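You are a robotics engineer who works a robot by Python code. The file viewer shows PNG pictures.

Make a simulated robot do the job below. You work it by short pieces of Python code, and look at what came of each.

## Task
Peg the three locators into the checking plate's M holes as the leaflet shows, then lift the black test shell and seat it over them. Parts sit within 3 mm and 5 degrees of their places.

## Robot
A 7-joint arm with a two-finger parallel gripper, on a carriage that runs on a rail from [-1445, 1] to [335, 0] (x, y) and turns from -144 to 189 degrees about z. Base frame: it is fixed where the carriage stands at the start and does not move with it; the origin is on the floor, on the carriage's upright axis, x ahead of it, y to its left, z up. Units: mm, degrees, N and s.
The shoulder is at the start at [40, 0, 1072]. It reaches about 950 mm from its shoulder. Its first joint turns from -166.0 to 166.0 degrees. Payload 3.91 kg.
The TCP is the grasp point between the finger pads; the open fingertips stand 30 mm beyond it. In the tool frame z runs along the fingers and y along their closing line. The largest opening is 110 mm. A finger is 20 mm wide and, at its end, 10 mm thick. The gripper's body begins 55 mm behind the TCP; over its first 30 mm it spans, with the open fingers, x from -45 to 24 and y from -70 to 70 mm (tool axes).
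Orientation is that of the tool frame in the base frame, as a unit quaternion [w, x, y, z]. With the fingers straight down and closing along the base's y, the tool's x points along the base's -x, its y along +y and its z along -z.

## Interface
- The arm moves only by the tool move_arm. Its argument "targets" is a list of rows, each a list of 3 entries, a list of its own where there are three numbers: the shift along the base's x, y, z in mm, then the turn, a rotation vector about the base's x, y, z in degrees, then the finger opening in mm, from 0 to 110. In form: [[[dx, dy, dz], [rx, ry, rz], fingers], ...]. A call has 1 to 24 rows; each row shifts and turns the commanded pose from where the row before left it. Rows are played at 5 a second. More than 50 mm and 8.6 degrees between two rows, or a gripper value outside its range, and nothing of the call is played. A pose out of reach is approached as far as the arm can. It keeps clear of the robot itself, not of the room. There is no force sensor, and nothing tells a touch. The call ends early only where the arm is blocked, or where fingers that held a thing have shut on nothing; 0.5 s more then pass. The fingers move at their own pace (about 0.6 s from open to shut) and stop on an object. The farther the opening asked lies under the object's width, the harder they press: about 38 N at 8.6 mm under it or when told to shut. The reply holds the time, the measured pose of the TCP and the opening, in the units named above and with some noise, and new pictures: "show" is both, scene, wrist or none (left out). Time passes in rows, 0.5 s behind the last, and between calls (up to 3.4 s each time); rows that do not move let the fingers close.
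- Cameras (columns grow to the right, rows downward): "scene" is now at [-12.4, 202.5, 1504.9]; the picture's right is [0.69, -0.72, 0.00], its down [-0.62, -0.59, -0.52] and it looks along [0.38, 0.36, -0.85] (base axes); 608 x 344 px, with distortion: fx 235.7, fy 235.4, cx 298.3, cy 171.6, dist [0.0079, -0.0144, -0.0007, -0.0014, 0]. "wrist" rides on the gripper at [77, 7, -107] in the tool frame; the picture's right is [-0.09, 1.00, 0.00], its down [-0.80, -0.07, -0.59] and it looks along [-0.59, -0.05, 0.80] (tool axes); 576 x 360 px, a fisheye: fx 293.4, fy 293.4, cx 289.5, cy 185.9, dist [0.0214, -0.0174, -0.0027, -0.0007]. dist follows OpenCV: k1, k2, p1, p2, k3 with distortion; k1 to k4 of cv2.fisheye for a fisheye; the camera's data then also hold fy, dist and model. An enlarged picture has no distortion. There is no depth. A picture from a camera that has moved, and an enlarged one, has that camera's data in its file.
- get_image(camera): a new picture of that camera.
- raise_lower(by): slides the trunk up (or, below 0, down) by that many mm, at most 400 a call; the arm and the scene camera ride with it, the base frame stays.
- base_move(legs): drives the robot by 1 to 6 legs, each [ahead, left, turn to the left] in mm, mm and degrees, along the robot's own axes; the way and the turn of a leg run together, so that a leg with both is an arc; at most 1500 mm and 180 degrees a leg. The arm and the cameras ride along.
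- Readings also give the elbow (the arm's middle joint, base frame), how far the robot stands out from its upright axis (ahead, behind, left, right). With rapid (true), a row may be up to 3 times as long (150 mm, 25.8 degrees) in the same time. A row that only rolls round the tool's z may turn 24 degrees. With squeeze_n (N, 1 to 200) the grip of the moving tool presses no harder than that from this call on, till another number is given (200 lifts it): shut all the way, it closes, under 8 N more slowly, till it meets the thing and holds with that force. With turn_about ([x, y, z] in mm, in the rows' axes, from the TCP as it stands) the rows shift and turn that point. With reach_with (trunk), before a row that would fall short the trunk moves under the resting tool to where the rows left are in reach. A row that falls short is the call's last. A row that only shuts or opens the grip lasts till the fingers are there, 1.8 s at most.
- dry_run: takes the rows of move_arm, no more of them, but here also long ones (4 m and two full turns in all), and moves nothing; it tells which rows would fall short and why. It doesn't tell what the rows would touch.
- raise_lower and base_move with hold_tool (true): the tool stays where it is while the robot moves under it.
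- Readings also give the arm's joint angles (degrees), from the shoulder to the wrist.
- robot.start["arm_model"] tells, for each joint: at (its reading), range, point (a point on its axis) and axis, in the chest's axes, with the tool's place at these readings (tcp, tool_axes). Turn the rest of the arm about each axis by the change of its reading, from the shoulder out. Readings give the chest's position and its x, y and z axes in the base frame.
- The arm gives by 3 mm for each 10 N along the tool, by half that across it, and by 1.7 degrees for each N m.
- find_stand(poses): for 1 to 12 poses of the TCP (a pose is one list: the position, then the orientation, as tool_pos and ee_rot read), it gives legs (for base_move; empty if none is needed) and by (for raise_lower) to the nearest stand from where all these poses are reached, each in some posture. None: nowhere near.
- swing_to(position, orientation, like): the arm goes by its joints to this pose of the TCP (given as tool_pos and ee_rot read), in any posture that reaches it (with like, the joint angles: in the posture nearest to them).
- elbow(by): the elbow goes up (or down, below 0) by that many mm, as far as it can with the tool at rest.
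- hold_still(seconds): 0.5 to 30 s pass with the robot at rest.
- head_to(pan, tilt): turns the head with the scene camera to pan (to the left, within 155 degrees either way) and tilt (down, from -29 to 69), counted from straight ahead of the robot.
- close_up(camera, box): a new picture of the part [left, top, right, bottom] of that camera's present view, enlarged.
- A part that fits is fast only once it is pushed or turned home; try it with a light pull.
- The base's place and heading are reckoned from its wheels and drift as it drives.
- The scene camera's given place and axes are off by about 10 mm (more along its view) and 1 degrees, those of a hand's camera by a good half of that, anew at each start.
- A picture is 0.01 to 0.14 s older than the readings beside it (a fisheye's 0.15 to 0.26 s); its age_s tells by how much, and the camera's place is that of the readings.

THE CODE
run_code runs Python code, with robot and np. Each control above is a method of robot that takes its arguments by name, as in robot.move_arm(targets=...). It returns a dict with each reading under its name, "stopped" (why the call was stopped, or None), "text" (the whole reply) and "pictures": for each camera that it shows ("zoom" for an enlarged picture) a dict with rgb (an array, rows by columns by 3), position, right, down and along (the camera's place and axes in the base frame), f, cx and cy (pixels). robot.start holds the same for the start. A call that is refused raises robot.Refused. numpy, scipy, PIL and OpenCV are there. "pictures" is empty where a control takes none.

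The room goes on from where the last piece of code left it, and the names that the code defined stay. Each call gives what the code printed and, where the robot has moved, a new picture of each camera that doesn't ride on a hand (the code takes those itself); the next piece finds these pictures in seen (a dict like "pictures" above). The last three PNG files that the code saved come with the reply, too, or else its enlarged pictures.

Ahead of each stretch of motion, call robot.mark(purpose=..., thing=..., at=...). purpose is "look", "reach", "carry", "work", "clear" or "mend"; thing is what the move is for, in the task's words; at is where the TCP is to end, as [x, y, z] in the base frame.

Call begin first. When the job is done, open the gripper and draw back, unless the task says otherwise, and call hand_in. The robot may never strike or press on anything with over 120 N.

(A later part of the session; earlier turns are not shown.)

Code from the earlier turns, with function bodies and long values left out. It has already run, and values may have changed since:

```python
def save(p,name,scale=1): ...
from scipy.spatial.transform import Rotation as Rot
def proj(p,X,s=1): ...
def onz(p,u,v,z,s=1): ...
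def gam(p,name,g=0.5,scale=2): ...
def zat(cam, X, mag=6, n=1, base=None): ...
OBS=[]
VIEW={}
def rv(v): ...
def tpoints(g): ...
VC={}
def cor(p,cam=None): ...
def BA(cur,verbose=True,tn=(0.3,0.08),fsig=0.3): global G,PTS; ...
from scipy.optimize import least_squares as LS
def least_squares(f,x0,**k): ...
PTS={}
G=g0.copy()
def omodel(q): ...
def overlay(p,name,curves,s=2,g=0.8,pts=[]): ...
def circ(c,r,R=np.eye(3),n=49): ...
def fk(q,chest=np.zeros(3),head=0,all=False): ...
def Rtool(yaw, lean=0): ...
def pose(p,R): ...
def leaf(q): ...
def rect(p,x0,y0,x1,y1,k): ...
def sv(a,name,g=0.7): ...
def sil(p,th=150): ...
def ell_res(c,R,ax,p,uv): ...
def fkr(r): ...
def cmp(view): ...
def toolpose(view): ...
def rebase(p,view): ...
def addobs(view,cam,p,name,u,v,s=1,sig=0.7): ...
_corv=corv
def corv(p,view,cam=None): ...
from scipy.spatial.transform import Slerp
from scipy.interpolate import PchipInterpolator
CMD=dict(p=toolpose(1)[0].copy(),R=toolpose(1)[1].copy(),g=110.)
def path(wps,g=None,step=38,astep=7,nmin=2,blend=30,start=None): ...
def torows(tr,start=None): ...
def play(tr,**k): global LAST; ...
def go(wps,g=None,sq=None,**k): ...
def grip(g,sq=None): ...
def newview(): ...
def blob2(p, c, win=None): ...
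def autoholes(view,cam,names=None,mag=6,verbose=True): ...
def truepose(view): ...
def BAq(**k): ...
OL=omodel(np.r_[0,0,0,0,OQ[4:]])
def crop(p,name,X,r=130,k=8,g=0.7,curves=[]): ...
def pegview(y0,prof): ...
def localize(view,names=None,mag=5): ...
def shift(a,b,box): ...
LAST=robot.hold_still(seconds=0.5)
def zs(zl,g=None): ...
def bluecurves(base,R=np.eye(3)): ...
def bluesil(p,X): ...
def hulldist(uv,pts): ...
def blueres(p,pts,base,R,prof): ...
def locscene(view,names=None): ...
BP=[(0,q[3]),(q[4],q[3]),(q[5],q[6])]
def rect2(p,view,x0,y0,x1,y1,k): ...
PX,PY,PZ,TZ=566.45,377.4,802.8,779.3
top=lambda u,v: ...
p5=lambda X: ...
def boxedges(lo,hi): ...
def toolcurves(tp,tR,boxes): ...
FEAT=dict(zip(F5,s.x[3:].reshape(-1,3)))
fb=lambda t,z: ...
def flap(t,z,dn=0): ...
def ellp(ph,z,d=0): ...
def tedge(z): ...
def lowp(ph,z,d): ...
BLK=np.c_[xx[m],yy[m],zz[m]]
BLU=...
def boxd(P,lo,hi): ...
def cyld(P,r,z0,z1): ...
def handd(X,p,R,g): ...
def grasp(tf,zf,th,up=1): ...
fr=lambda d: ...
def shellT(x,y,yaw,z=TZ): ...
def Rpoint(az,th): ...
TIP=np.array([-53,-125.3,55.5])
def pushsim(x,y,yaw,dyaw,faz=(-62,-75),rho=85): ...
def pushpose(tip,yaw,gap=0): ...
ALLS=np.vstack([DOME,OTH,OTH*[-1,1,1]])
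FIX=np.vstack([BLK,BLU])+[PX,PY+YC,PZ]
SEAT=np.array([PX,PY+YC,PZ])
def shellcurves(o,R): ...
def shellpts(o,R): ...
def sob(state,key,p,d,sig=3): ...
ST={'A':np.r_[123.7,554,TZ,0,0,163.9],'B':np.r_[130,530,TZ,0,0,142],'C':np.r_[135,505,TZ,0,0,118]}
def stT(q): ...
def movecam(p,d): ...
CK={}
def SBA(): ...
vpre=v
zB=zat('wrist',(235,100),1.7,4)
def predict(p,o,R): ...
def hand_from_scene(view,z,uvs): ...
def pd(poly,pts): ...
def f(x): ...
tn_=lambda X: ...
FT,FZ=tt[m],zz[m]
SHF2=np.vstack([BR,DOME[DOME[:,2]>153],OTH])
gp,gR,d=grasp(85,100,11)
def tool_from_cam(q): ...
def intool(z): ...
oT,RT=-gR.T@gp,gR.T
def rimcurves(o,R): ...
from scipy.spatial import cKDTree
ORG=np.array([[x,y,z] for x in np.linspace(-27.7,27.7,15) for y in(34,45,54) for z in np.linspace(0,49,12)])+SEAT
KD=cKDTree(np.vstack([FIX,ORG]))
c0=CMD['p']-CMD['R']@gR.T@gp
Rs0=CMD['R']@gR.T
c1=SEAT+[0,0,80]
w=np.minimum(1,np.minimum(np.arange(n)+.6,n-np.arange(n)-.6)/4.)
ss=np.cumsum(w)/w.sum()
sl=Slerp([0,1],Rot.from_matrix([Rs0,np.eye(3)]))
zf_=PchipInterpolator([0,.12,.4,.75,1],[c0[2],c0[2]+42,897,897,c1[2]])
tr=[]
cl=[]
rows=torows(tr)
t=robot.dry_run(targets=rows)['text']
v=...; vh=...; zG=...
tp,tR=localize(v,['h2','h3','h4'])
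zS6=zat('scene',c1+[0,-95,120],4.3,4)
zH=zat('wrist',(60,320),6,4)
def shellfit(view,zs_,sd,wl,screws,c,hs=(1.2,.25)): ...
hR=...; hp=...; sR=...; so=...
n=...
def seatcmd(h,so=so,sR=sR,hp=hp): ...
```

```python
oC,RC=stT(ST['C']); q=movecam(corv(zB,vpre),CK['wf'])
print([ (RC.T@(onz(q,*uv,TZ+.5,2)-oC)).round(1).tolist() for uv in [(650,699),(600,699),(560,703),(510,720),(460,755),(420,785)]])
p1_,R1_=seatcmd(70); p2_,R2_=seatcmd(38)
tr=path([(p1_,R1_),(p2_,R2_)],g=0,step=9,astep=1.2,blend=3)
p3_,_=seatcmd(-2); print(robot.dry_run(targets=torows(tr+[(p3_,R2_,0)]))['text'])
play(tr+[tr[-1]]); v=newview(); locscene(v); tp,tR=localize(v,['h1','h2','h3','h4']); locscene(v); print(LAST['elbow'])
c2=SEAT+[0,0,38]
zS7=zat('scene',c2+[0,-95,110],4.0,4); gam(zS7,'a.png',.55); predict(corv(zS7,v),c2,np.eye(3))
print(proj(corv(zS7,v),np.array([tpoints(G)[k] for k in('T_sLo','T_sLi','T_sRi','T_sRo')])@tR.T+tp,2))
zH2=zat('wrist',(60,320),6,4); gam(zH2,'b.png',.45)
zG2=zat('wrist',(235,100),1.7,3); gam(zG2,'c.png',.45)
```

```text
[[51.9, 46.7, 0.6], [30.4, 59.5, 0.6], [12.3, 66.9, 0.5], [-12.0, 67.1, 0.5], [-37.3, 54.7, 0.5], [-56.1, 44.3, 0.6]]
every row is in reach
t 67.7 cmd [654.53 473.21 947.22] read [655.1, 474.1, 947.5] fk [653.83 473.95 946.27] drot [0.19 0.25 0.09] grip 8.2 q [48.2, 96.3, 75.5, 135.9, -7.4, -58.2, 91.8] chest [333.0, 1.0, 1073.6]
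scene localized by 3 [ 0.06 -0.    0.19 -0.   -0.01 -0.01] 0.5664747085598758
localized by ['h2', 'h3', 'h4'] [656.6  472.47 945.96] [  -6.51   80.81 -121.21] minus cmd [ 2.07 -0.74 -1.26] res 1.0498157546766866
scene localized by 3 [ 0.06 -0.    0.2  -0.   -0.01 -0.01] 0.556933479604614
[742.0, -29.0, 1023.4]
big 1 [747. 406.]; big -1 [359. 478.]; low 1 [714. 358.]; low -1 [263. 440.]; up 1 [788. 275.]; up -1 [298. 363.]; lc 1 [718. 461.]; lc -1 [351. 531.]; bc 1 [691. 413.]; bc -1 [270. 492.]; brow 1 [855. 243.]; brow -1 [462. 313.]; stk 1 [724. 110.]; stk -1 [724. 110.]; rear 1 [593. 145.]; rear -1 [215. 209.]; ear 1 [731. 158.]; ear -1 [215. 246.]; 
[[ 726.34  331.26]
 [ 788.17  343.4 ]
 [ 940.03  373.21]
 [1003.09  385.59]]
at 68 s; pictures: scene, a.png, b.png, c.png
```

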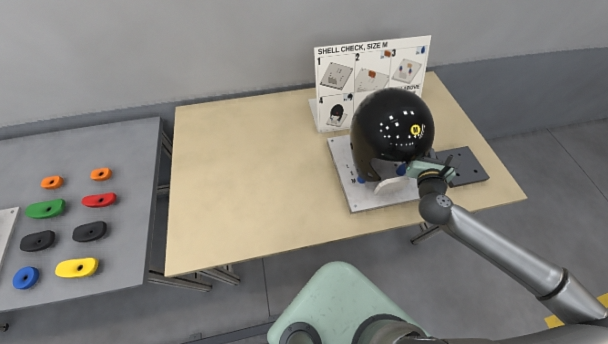

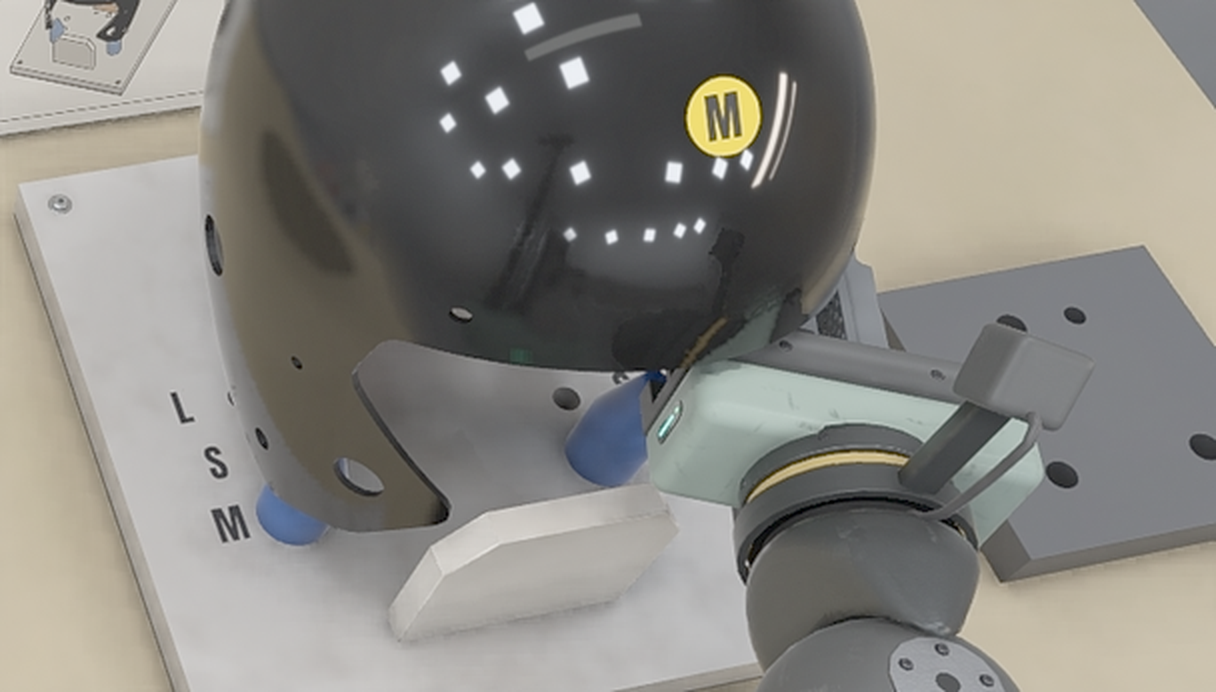

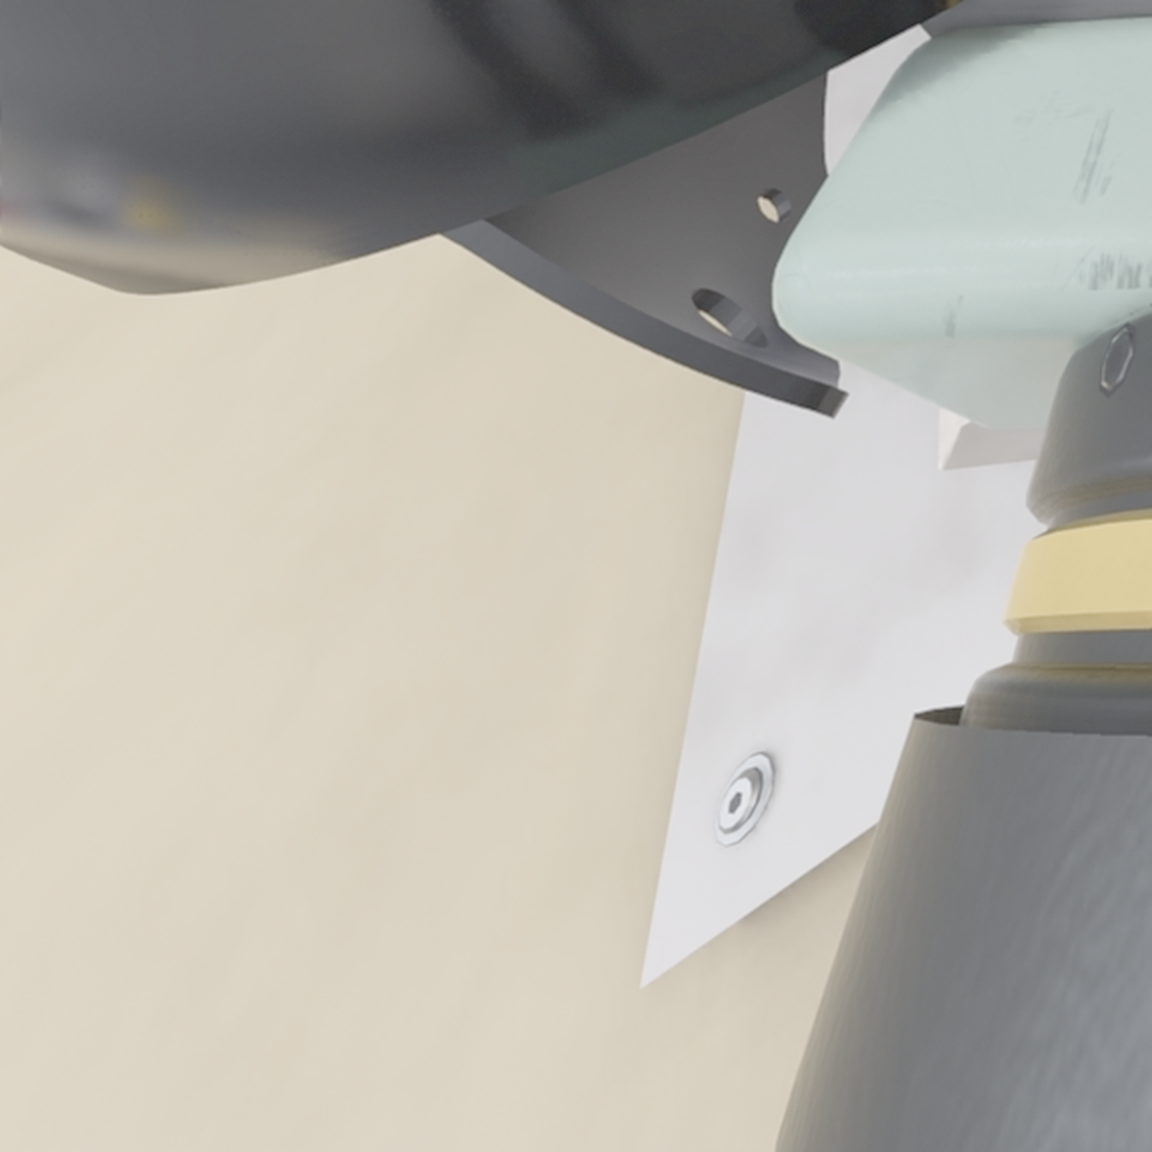

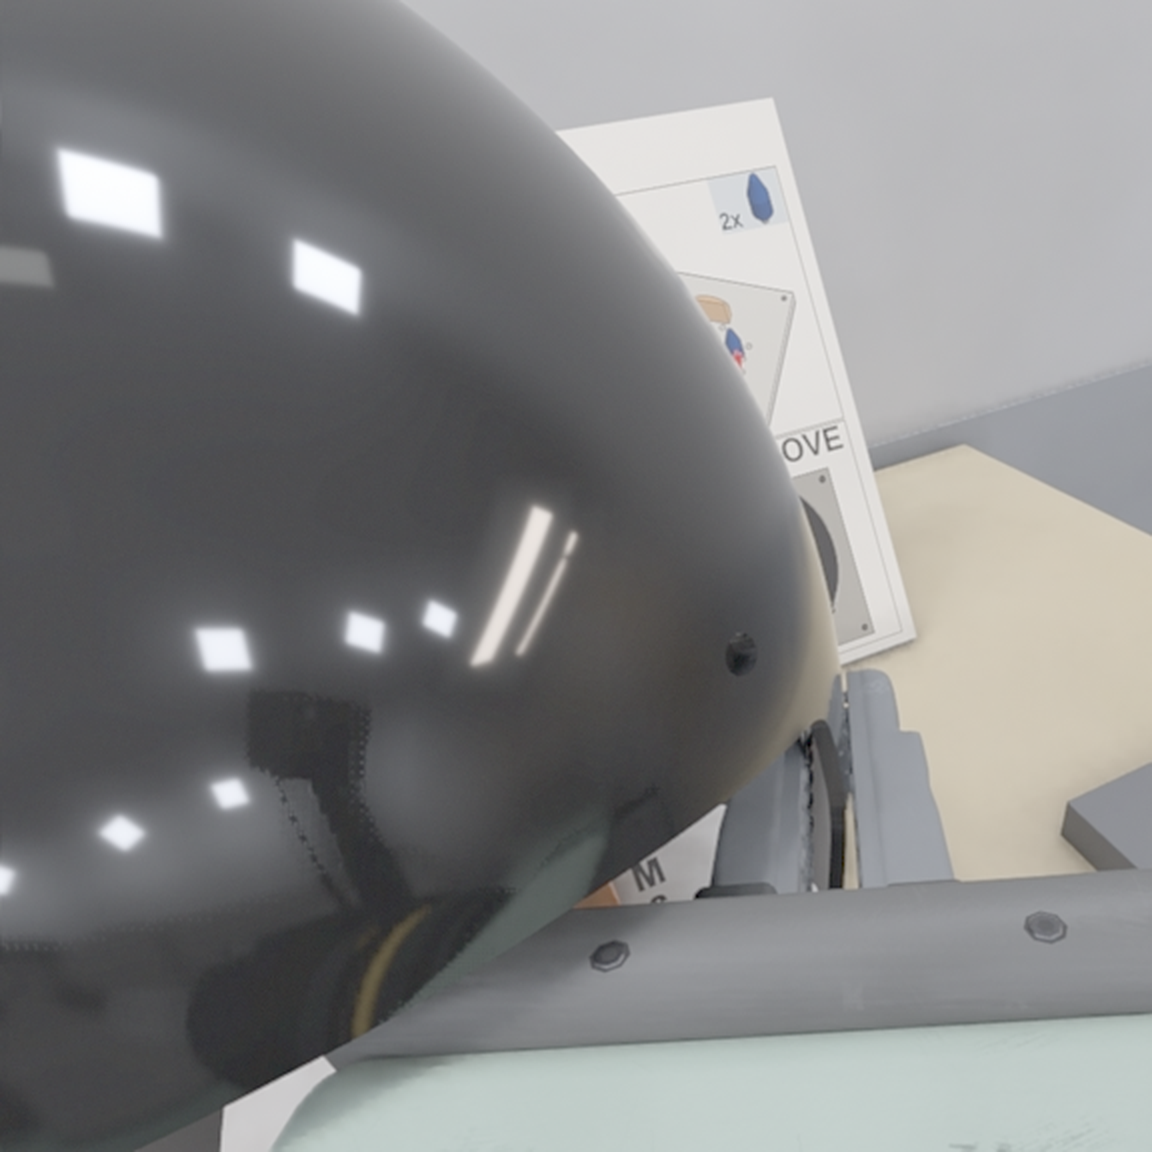

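```python
so,sR,hp,hR=shellfit(v,zS7,{('stk',1):(723.5,115.5),('brow',-1):(461,314.5),('up',-1):(296.5,362),('low',-1):(262,438),('big',-1):(359,476.5),('ear',-1):(214,245)},
 [(zG2,{('brow',1):(741,654)}),(zH2,{('low',-1):(767,209),('big',-1):(716,331)})],{'T_sLi':(786,345),'T_sRi':(937,374.5)},c2)
for n,X in {'bcL':FEAT['bc']*[-1,1,1],'bcR':FEAT['bc'],'rear':np.array([0,64,0.]),'tipL':TIP,'tipR':TIP*[-1,1,1],'cen':np.array([0,0,117.])}.items(): print(n,so+sR@X-(c2+X))
print(proj(corv(zH2,v),[PX-139.15,PY,PZ],2),proj(corv(zH,vh),[PX-139.15,PY,PZ],2), proj(corv(zS7,v),PTS['cBL'],2))
print('in shell',sR.T@(hp-so),gp,np.degrees(Rot.from_matrix(sR.T@hR@gR.T).as_rotvec()))
```

```text
shell-seat [ 1.1   2.72 37.21] rot [ 0.8  -0.16  0.04] +- [0.63 0.95 1.1  0.2  0.18 0.33] hand [-0.84 -0.13 -0.55 -0.06 -0.04  0.14] res [-0.4 -0.5  0.4  0.6  1.1 -0.1  0.2 -0.4 -1.4  0.2  0.5 -0.3 -0.1 -0.  -0.2  0.5  0.5  0.5 -0.3  0.1  0.5  0.1 -0.7 -0.1 -0.5 -0.3 -0.2  0.5]
bcL [ 1.16  2.65 -2.12]
bcR [ 1.16  2.79 -1.58]
rear [1.05 2.71 0.1 ]
tipL [ 1.04  1.91 -2.71]
tipR [ 1.04  1.99 -2.4 ]
cen [ 0.76  1.08 -0.81]
[[648.55 989.75]] [[814.2  806.78]] [[ 19.33 184.25]]
in shell [ 88.45 -80.41 106.29] [ 89.34 -81.13 105.74] [1.63 1.03 1.25]
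at 68 s; pictures: none, as the robot has not moved
```

```python
PTS['cFL']=np.array([2*PX-PTS['cFR'][0]-0.2,PY+0.1,PZ])
os_=[o_ for o_ in OBS if o_[0]==v and o_[1]=='wrist']; sc=VC[v][6:].copy()
def f(q):
    VC[v]=np.r_[q,sc]
    return np.r_[np.concatenate([(proj(_corv(o_[2],v,'wrist'),PTS[o_[3]])[0]-o_[4])/.5 for o_ in os_]),(proj(corv(zH2,v),PTS['cFL'],2)[0]-(640,989))/2,q/[2,2,2,.25,.25,.25]]
s=LS(f,np.zeros(6)); f(s.x); print(s.x,s.fun.round(1))
so,sR,hp,hR=shellfit(v,zS7,{('stk',1):(723.5,115.5),('brow',-1):(461,314.5),('up',-1):(296.5,362),('low',-1):(262,438),('big',-1):(359,476.5),('ear',-1):(214,245)},
 [(zG2,{('brow',1):(741,654)}),(zH2,{('low',-1):(767,209),('big',-1):(716,331)})],{'T_sLi':(786,345),'T_sRi':(937,374.5)},c2,hs=(.8,.2))
k=0.8; so2=c2+[0,0,so[2]-c2[2]]+k*(so-c2)*[1,1,0]; sR2=rv(k*np.degrees(Rot.from_matrix(sR).as_rotvec()))
pa_,Ra_=seatcmd(31,so2,sR2,hp); pb_,_=seatcmd(-0.8,so2,sR2,hp); print(pa_,pb_)
tr=path([(pa_,Ra_),(pb_,Ra_)],g=0,step=6.5,astep=1,blend=2)
play(tr+[tr[-1]]); v=newview(); tp,tR=localize(v,['h1','h2','h3','h4']); locscene(v); print(LAST['elbow'])
zS8=zat('scene',SEAT+[0,-95,110],4.0,4); gam(zS8,'a.png',.55); predict(corv(zS8,v),SEAT,np.eye(3))
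print(proj(corv(zS8,v),np.array([tpoints(G)[k] for k in('T_sLo','T_sLi','T_sRi','T_sRo')])@tR.T+tp,2))
zH3=zat('wrist',(60,320),6,4); gam(zH3,'b.png',.45)
zG3=zat('wrist',(235,100),1.7,3); gam(zG3,'c.png',.45)
```

```text
[ 1.91 -1.72 -1.63  0.11 -0.12 -0.04] [-0.1 -0.5  0.1  0.1 -0.   0.5  0.3  0.1  1.  -0.9 -0.8  0.4 -0.5 -0.1]
shell-seat [ 1.2   2.97 36.86] rot [ 0.81 -0.15  0.08] +- [0.62 0.88 0.92 0.19 0.17 0.32] hand [-0.47  0.42  0.04 -0.07  0.02  0.07] res [-0.6 -0.4  0.5  0.6  1.1 -0.1  0.2 -0.4 -1.4  0.1  0.5 -0.2  0.   0.  -0.4  0.5  0.4  0.4 -0.3  0.3  0.5  0.1 -0.6  0.5  0.1 -0.3  0.1  0.3]
[653.7  471.92 942.09] [653.7  471.92 910.29]
t 69.9 cmd [653.7  471.92 910.29] read [654.4, 472.2, 909.1] fk [653.87 472.77 909.99] drot [0.3  0.29 0.11] grip 8.2 q [48.6, 100.0, 71.3, 134.1, -12.6, -57.2, 92.0] chest [333.0, 1.0, 1073.6]
localized by ['h1', 'h2', 'h3', 'h4'] [655.06 470.6  908.69] [  -5.75   80.25 -120.39] minus cmd [ 1.36 -1.32 -1.6 ] res 0.8848623172610899
scene localized by 4 [-0.17 -0.26  0.32  0.   -0.01 -0.  ] 0.5714131119889506
[736.2, -26.9, 998.1]
big 1 [744. 399.]; big -1 [372. 470.]; low 1 [715. 350.]; low -1 [282. 431.]; up 1 [783. 275.]; up -1 [314. 360.]; lc 1 [718. 451.]; lc -1 [365. 519.]; bc 1 [694. 403.]; bc -1 [289. 479.]; brow 1 [841. 251.]; brow -1 [467. 318.]; stk 1 [713. 131.]; stk -1 [713. 131.]; rear 1 [600. 144.]; rear -1 [237. 206.]; ear 1 [731. 160.]; ear -1 [235. 246.]; 
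[[719.26 337.16]
 [778.13 348.82]
 [922.67 377.45]
 [982.67 389.33]]
at 70 s; pictures: scene, a.png, b.png, c.png
```

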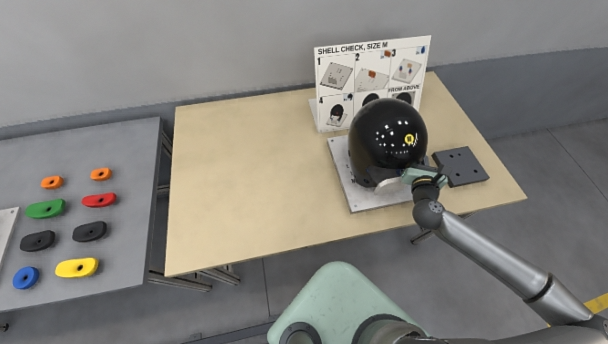

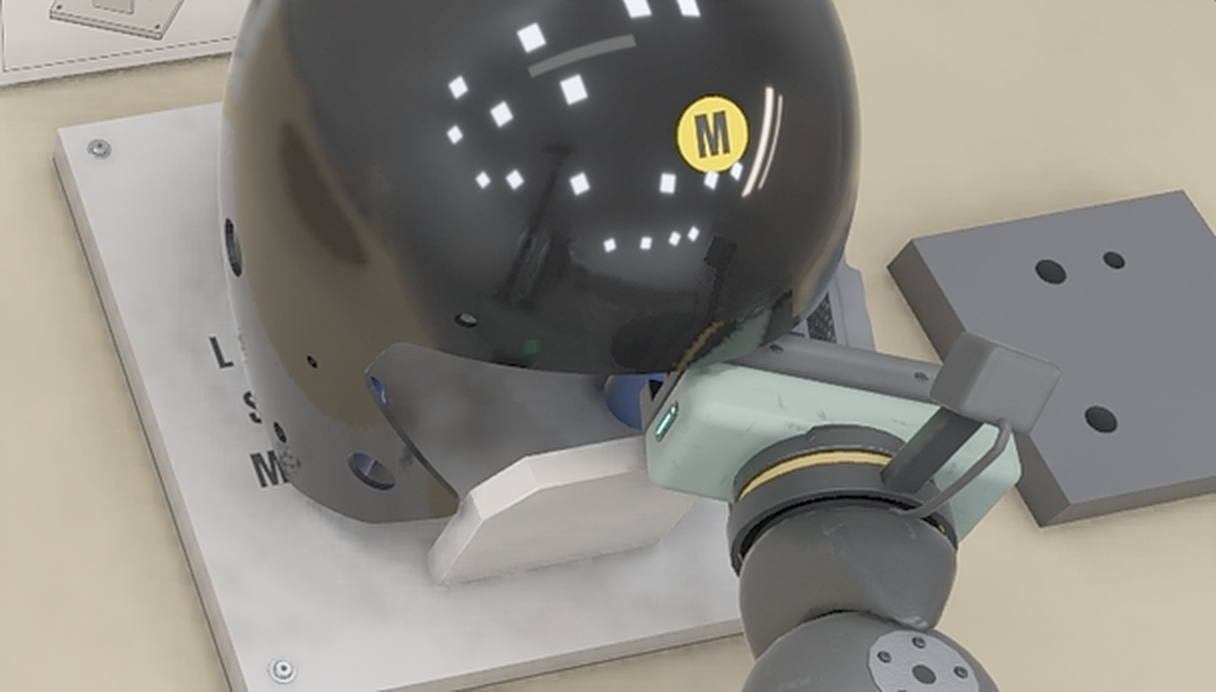

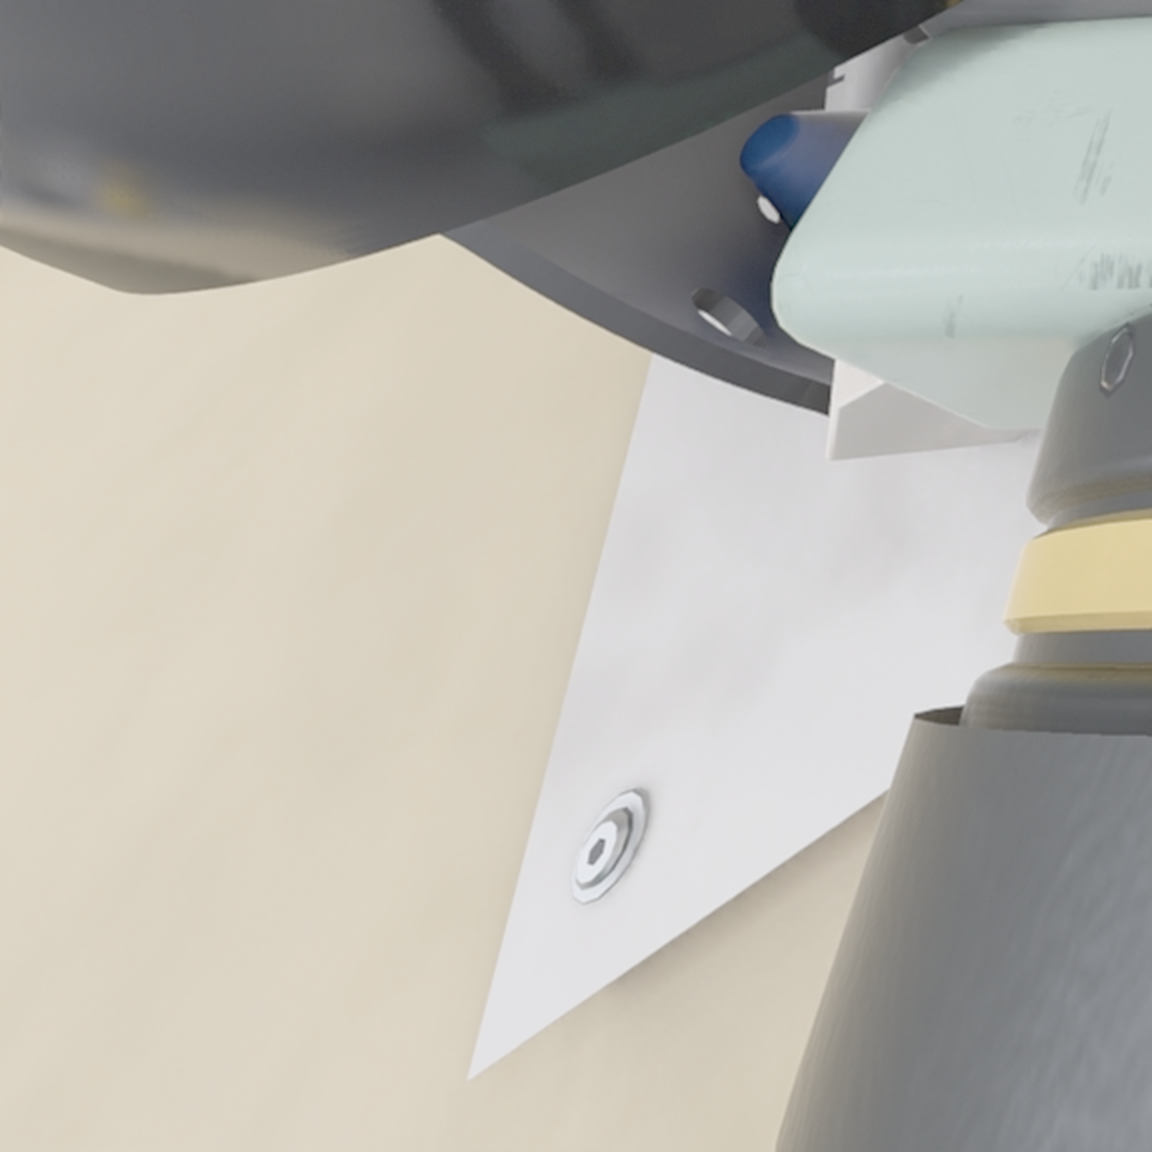

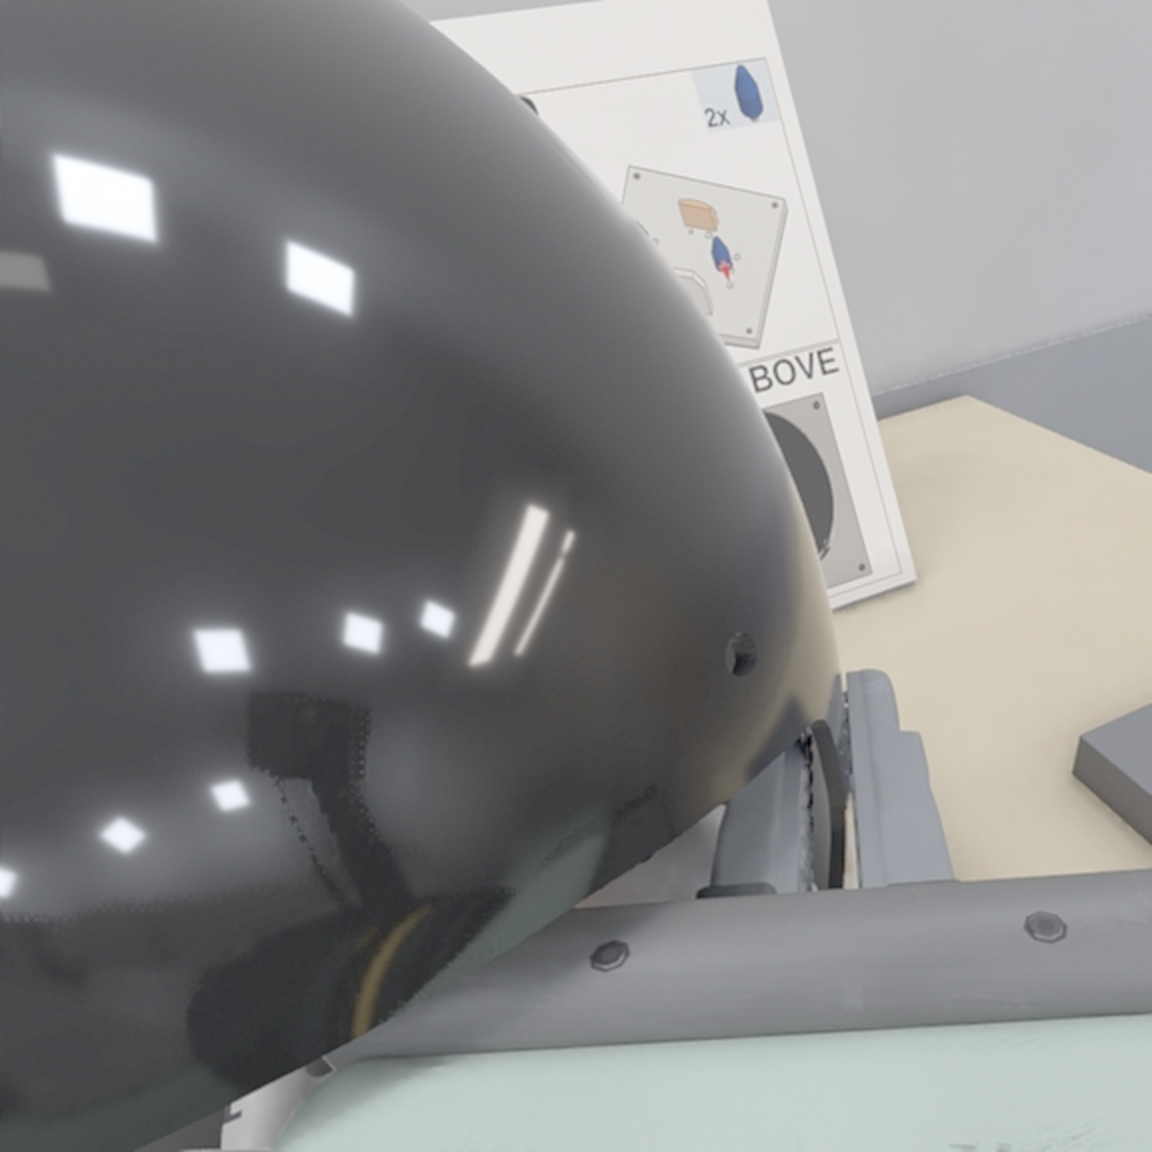

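```python
so,sR,hp,hR=shellfit(v,zS8,{('stk',1):(712.5,134.5),('brow',-1):(465.5,320),('up',-1):(312,361.5),('low',-1):(280,432.5),('big',-1):(371,471),('ear',-1):(233.5,247.5)},
 [(zG3,{('brow',1):(741,654)}),(zH3,{('low',-1):(767,209),('big',-1):(716,331)})],{'T_sLi':(777,348),'T_sRi':(921,377.5)},SEAT)
g_,gR_=sR.T@(hp-so),sR.T@hR; print(g_,fr(handd(BLK,hp-SEAT,hR,18)),fr(handd(SHF2,g_,gR_,18)),fr(handd(BLU,hp-SEAT,hR,18)))
zax=CMD['R'][:,2]; hz=zax*[1,1,0]; hz/=np.linalg.norm(hz); side=np.array([hz[1],-hz[0],0]); p=CMD['p']; R=CMD['R']
wps=[(p-38*hz+[0,0,4],R),(p-70*hz+22*side+[0,0,7],R),(p-98*hz+70*side+[0,0,14],rv([0,0,10])@R),(p-105*hz+110*side+[0,0,70],rv([0,0,22])@R)]
trO=path(wps,g=20,step=17,blend=8)
OWN=np.vstack([flap(FT,FZ,0.5),flap(FT,FZ,-5)])
for a,b_,g in trO:
    pt=a-(CMD['p']-hp); Rt=b_@CMD['R'].T@hR
    print(a,'own',fr(handd(OWN@sR.T+so,pt,Rt,g)),'shell',fr(handd(SHF2@sR.T+so,pt,Rt,g)),'fix',fr(handd(FIX,pt,Rt,g)),round(np.linalg.norm(a-205*b_[:,2]-[366,24,1073])))
print(robot.dry_run(targets=torows(trO))['text'])
```

```text
shell-seat [-0.7  -0.39  0.02] rot [ 0.15  0.07 -0.1 ] +- [0.65 0.98 1.15 0.2  0.18 0.34] hand [-0.75  0.04  0.06 -0.1   0.04  0.11] res [-0.5 -0.6  0.6  0.6  0.5 -0.2  0.2 -0.6 -0.5  0.1  0.4 -0.2 -0.2  0.4 -0.2  0.4  0.3  0.5 -0.4  0.9  0.2 -0.2 -0.6  0.   0.  -0.4  0.1  0.4]
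[ 88.57 -79.96 106.24] {'body': 9.0, 'brk': 4.8} {'fing': 11.5, 'body': 5.9} {}
[651.19 466.46 910.92] own {'fing': 5.6} shell {'fing': 12.4, 'body': 6.3} fix {'body': 9.3, 'brk': 10.3} 351
[645.56 454.18 912.34] own {'fing': 5.6} shell {'fing': 13.2, 'body': 7.2} fix {'body': 10.9} 339
[639.46 439.06 914.04] own {'fing': 6.1} shell {'fing': 13.7, 'body': 12.1} fix {} 324
[640.35 423.   915.42] own {'fing': 9.7} shell {} fix {} 312
[643.2  406.69 916.7 ] own {} shell {} fix {} 303
[649.59 391.89 918.4 ] own {} shell {} fix {} 299
[659.06 378.41 920.48] own {} shell {} fix {} 302
[668.54 364.92 922.55] own {} shell {} fix {} 307
[677.68 353.27 927.25] own {} shell {} fix {} 314
[685.81 347.22 939.95] own {} shell {} fix {} 322
[693.84 341.68 953.39] own {} shell {} fix {} 332
[701.86 336.15 966.84] own {} shell {} fix {} 343
[707.7  332.13 976.62] own {} shell {} fix {} 352
[709.89 330.62 980.29] own {} shell {} fix {} 355
every row is in reach
at 70 s; pictures: scene
```

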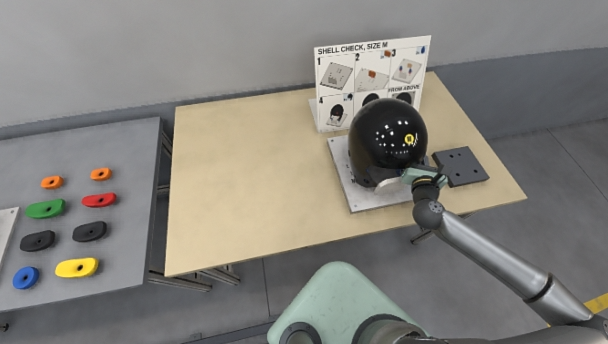

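```python
robot.mark(purpose='clear',thing='black test shell',at=[float(x) for x in trO[-1][0]])
grip(20); v=newview(); locscene(v)
zS9=zat('scene',SEAT+[0,-95,110],4.0,4)
FP=np.array([FEAT[k]*[-1,1,1] for k in('stk','ear','up','low','brow','big')])
overlay(corv(zS9,v),'a.png',[],g=.55,pts=[FP+SEAT])
zG4=zat('wrist',(235,100),1.7,2); gam(zG4,'b.png',.45,1)
```

```text
t 70.8 cmd [653.7  471.92 910.29] read [654.2, 471.9, 909.4] fk [653.64 471.93 909.69] drot [0.11 0.03 0.06] grip 20.2 q [48.6, 99.9, 71.2, 134.2, -12.6, -57.4, 91.8] chest [332.9, 0.8, 1073.6]
scene localized by 4 [-0.03 -0.15  0.06 -0.   -0.01 -0.  ] 0.6947541523872285
at 71 s; pictures: scene, a.png, b.png
```

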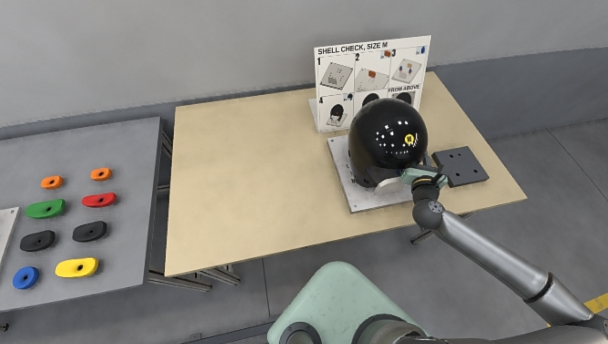

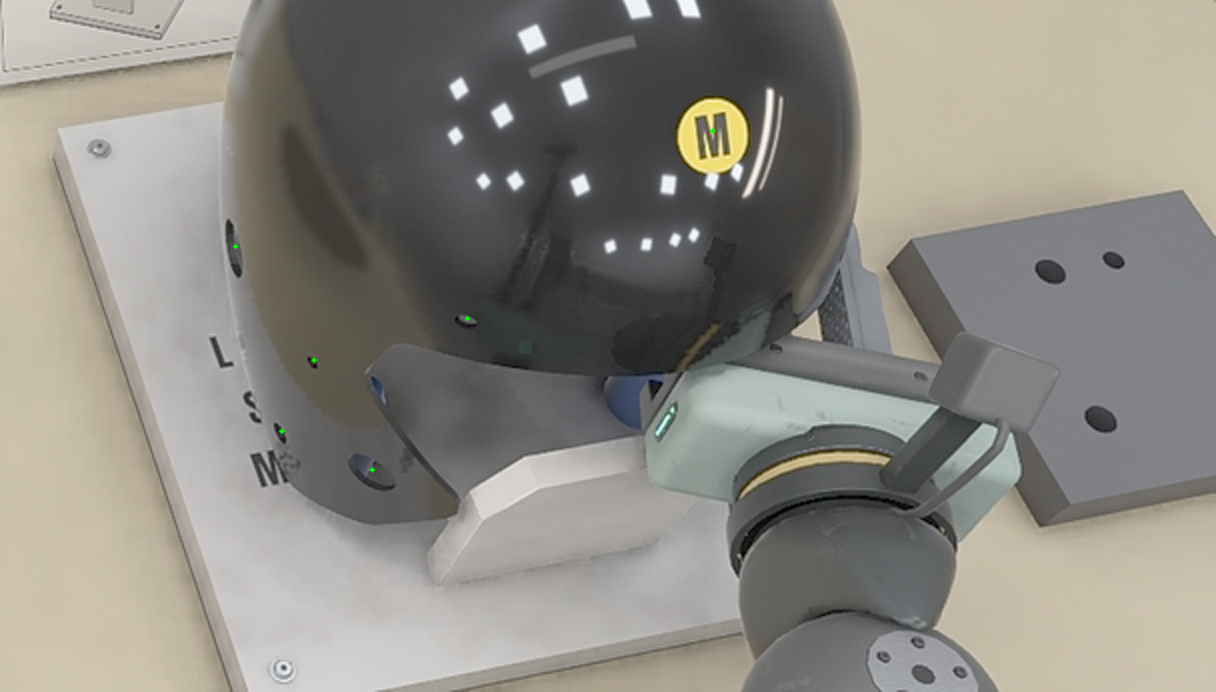

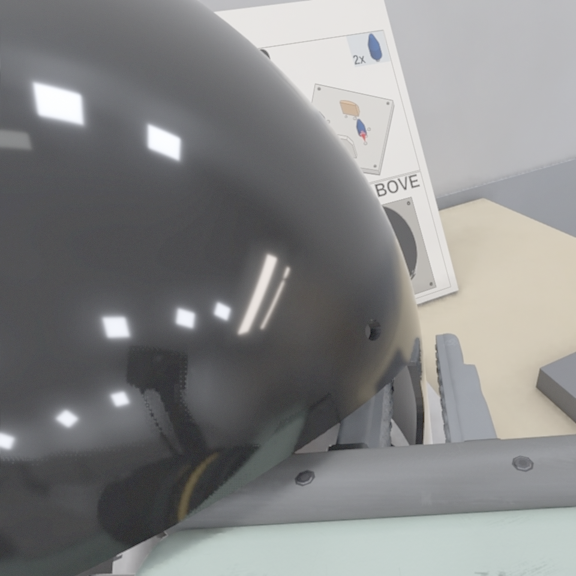

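```python
trO=[(a,b_,20 if i<9 else 110) for i,(a,b_,g) in enumerate(trO)]
print([round(min(handd(np.vstack([ALLS+SEAT,FIX]),a,b_,g).values())) for a,b_,g in trO[7:]])
play(trO); v=newview(); tp,tR=localize(v,['h1','h2','h3','h4']); locscene(v)
zS10=zat('scene',SEAT+[0,-95,110],4.0,4)
overlay(corv(zS10,v),'a.png',[circ(PTS[k]+[0,0,z],r_) for k in('ML','MR') for z,r_ in (BP[0],BP[2])],g=.55,pts=[FP+SEAT])
print('moved px',shift(zS9,zS10,(335,45,378,90)))
zW=zat('wrist',SEAT+[20,-90,80],2.6,4); FP2=np.array([FEAT[k] for k in('stk','up','low','brow','big')]+[FEAT['brow']*[-1,1,1]])
overlay(corv(zW,v),'b.png',[circ(PTS[k]+[0,0,z],r_) for k in('ML','MR') for z,r_ in (BP[0],BP[2])],g=.5,pts=[FP2+SEAT,OL[2:4]+[566.5,585.5,PZ]])
```

```text
[56, 69, 48, 59, 72, 81, 84]
t 74.1 cmd [709.89 330.62 980.29] read [709.5, 331.4, 980.5] fk [708.95 331.57 980.75] drot [-0.11  0.16 -0.02] grip 110.1 q [80.8, 87.2, 78.3, 134.7, -15.1, -1.8, 99.9] chest [332.8, 0.7, 1073.6]
localized by ['h1'] [710.66 329.21 979.79] [ -4.36  79.84 -97.24] minus cmd [ 0.76 -1.41 -0.5 ] res 0.9392126377725486
scene localized by 4 [-0.01 -0.12 -0.   -0.   -0.01 -0.  ] 0.5962771534699604
moved px (array([-0.1 , -0.03]), 0.9988301411947862)
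at 74 s; pictures: scene, a.png, b.png
```

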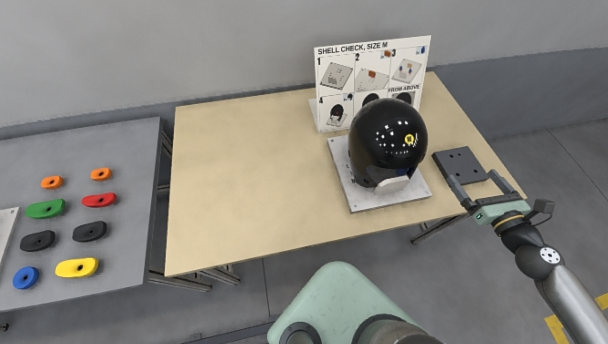

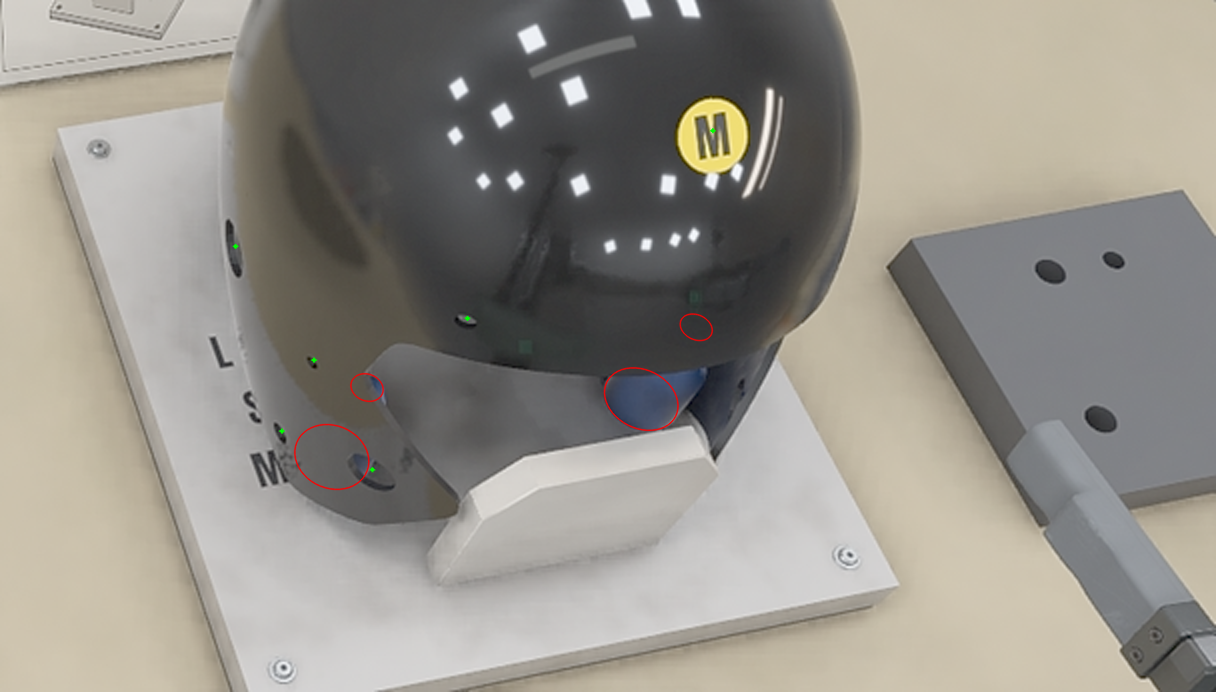

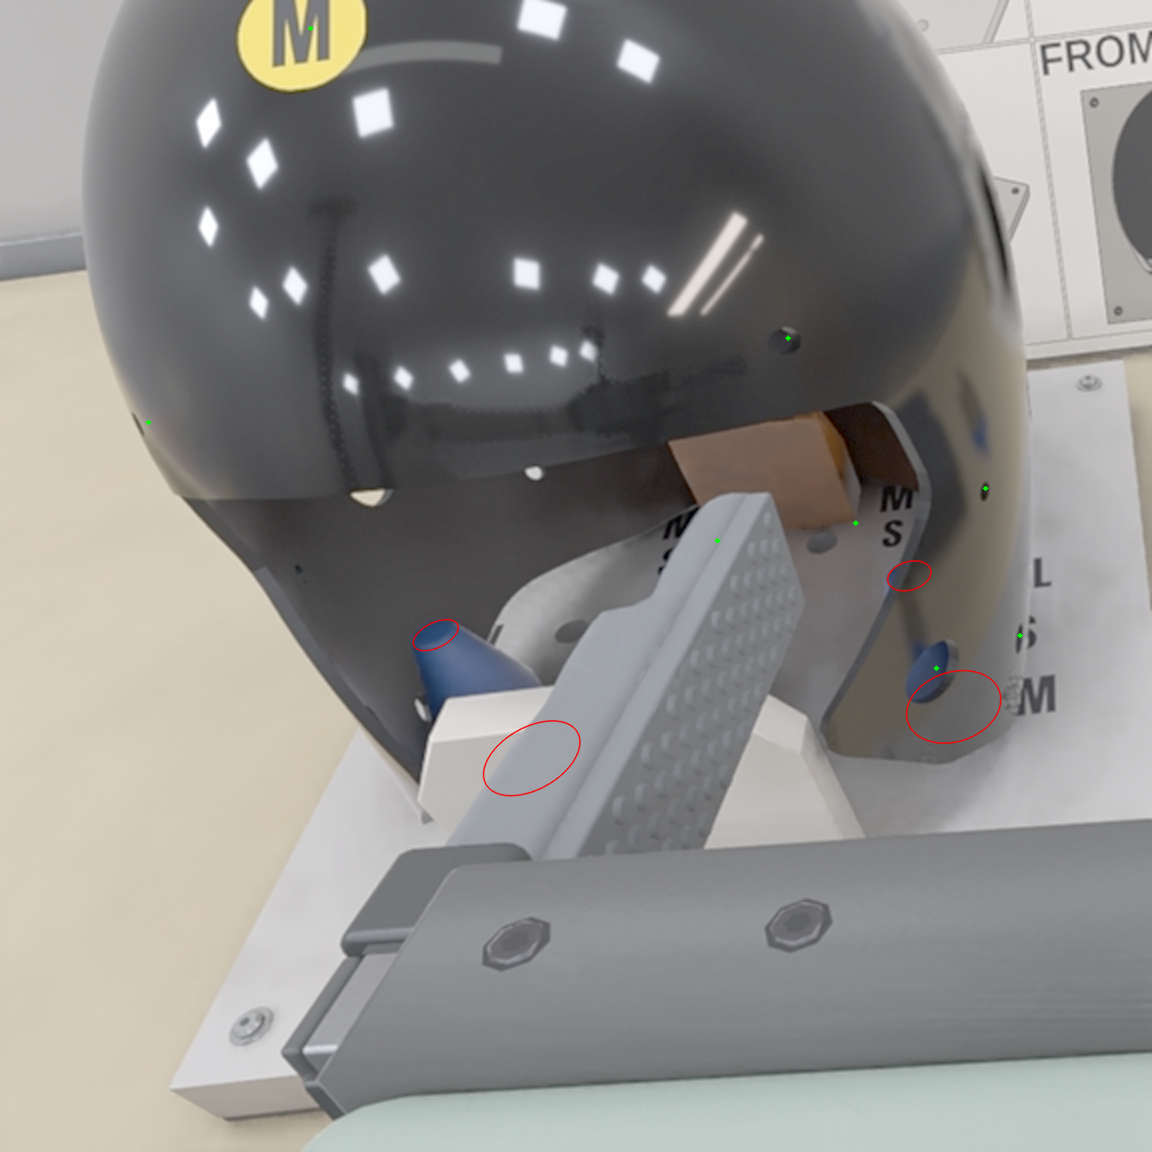

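Request:
hand_in()

```text
Handed in.
```

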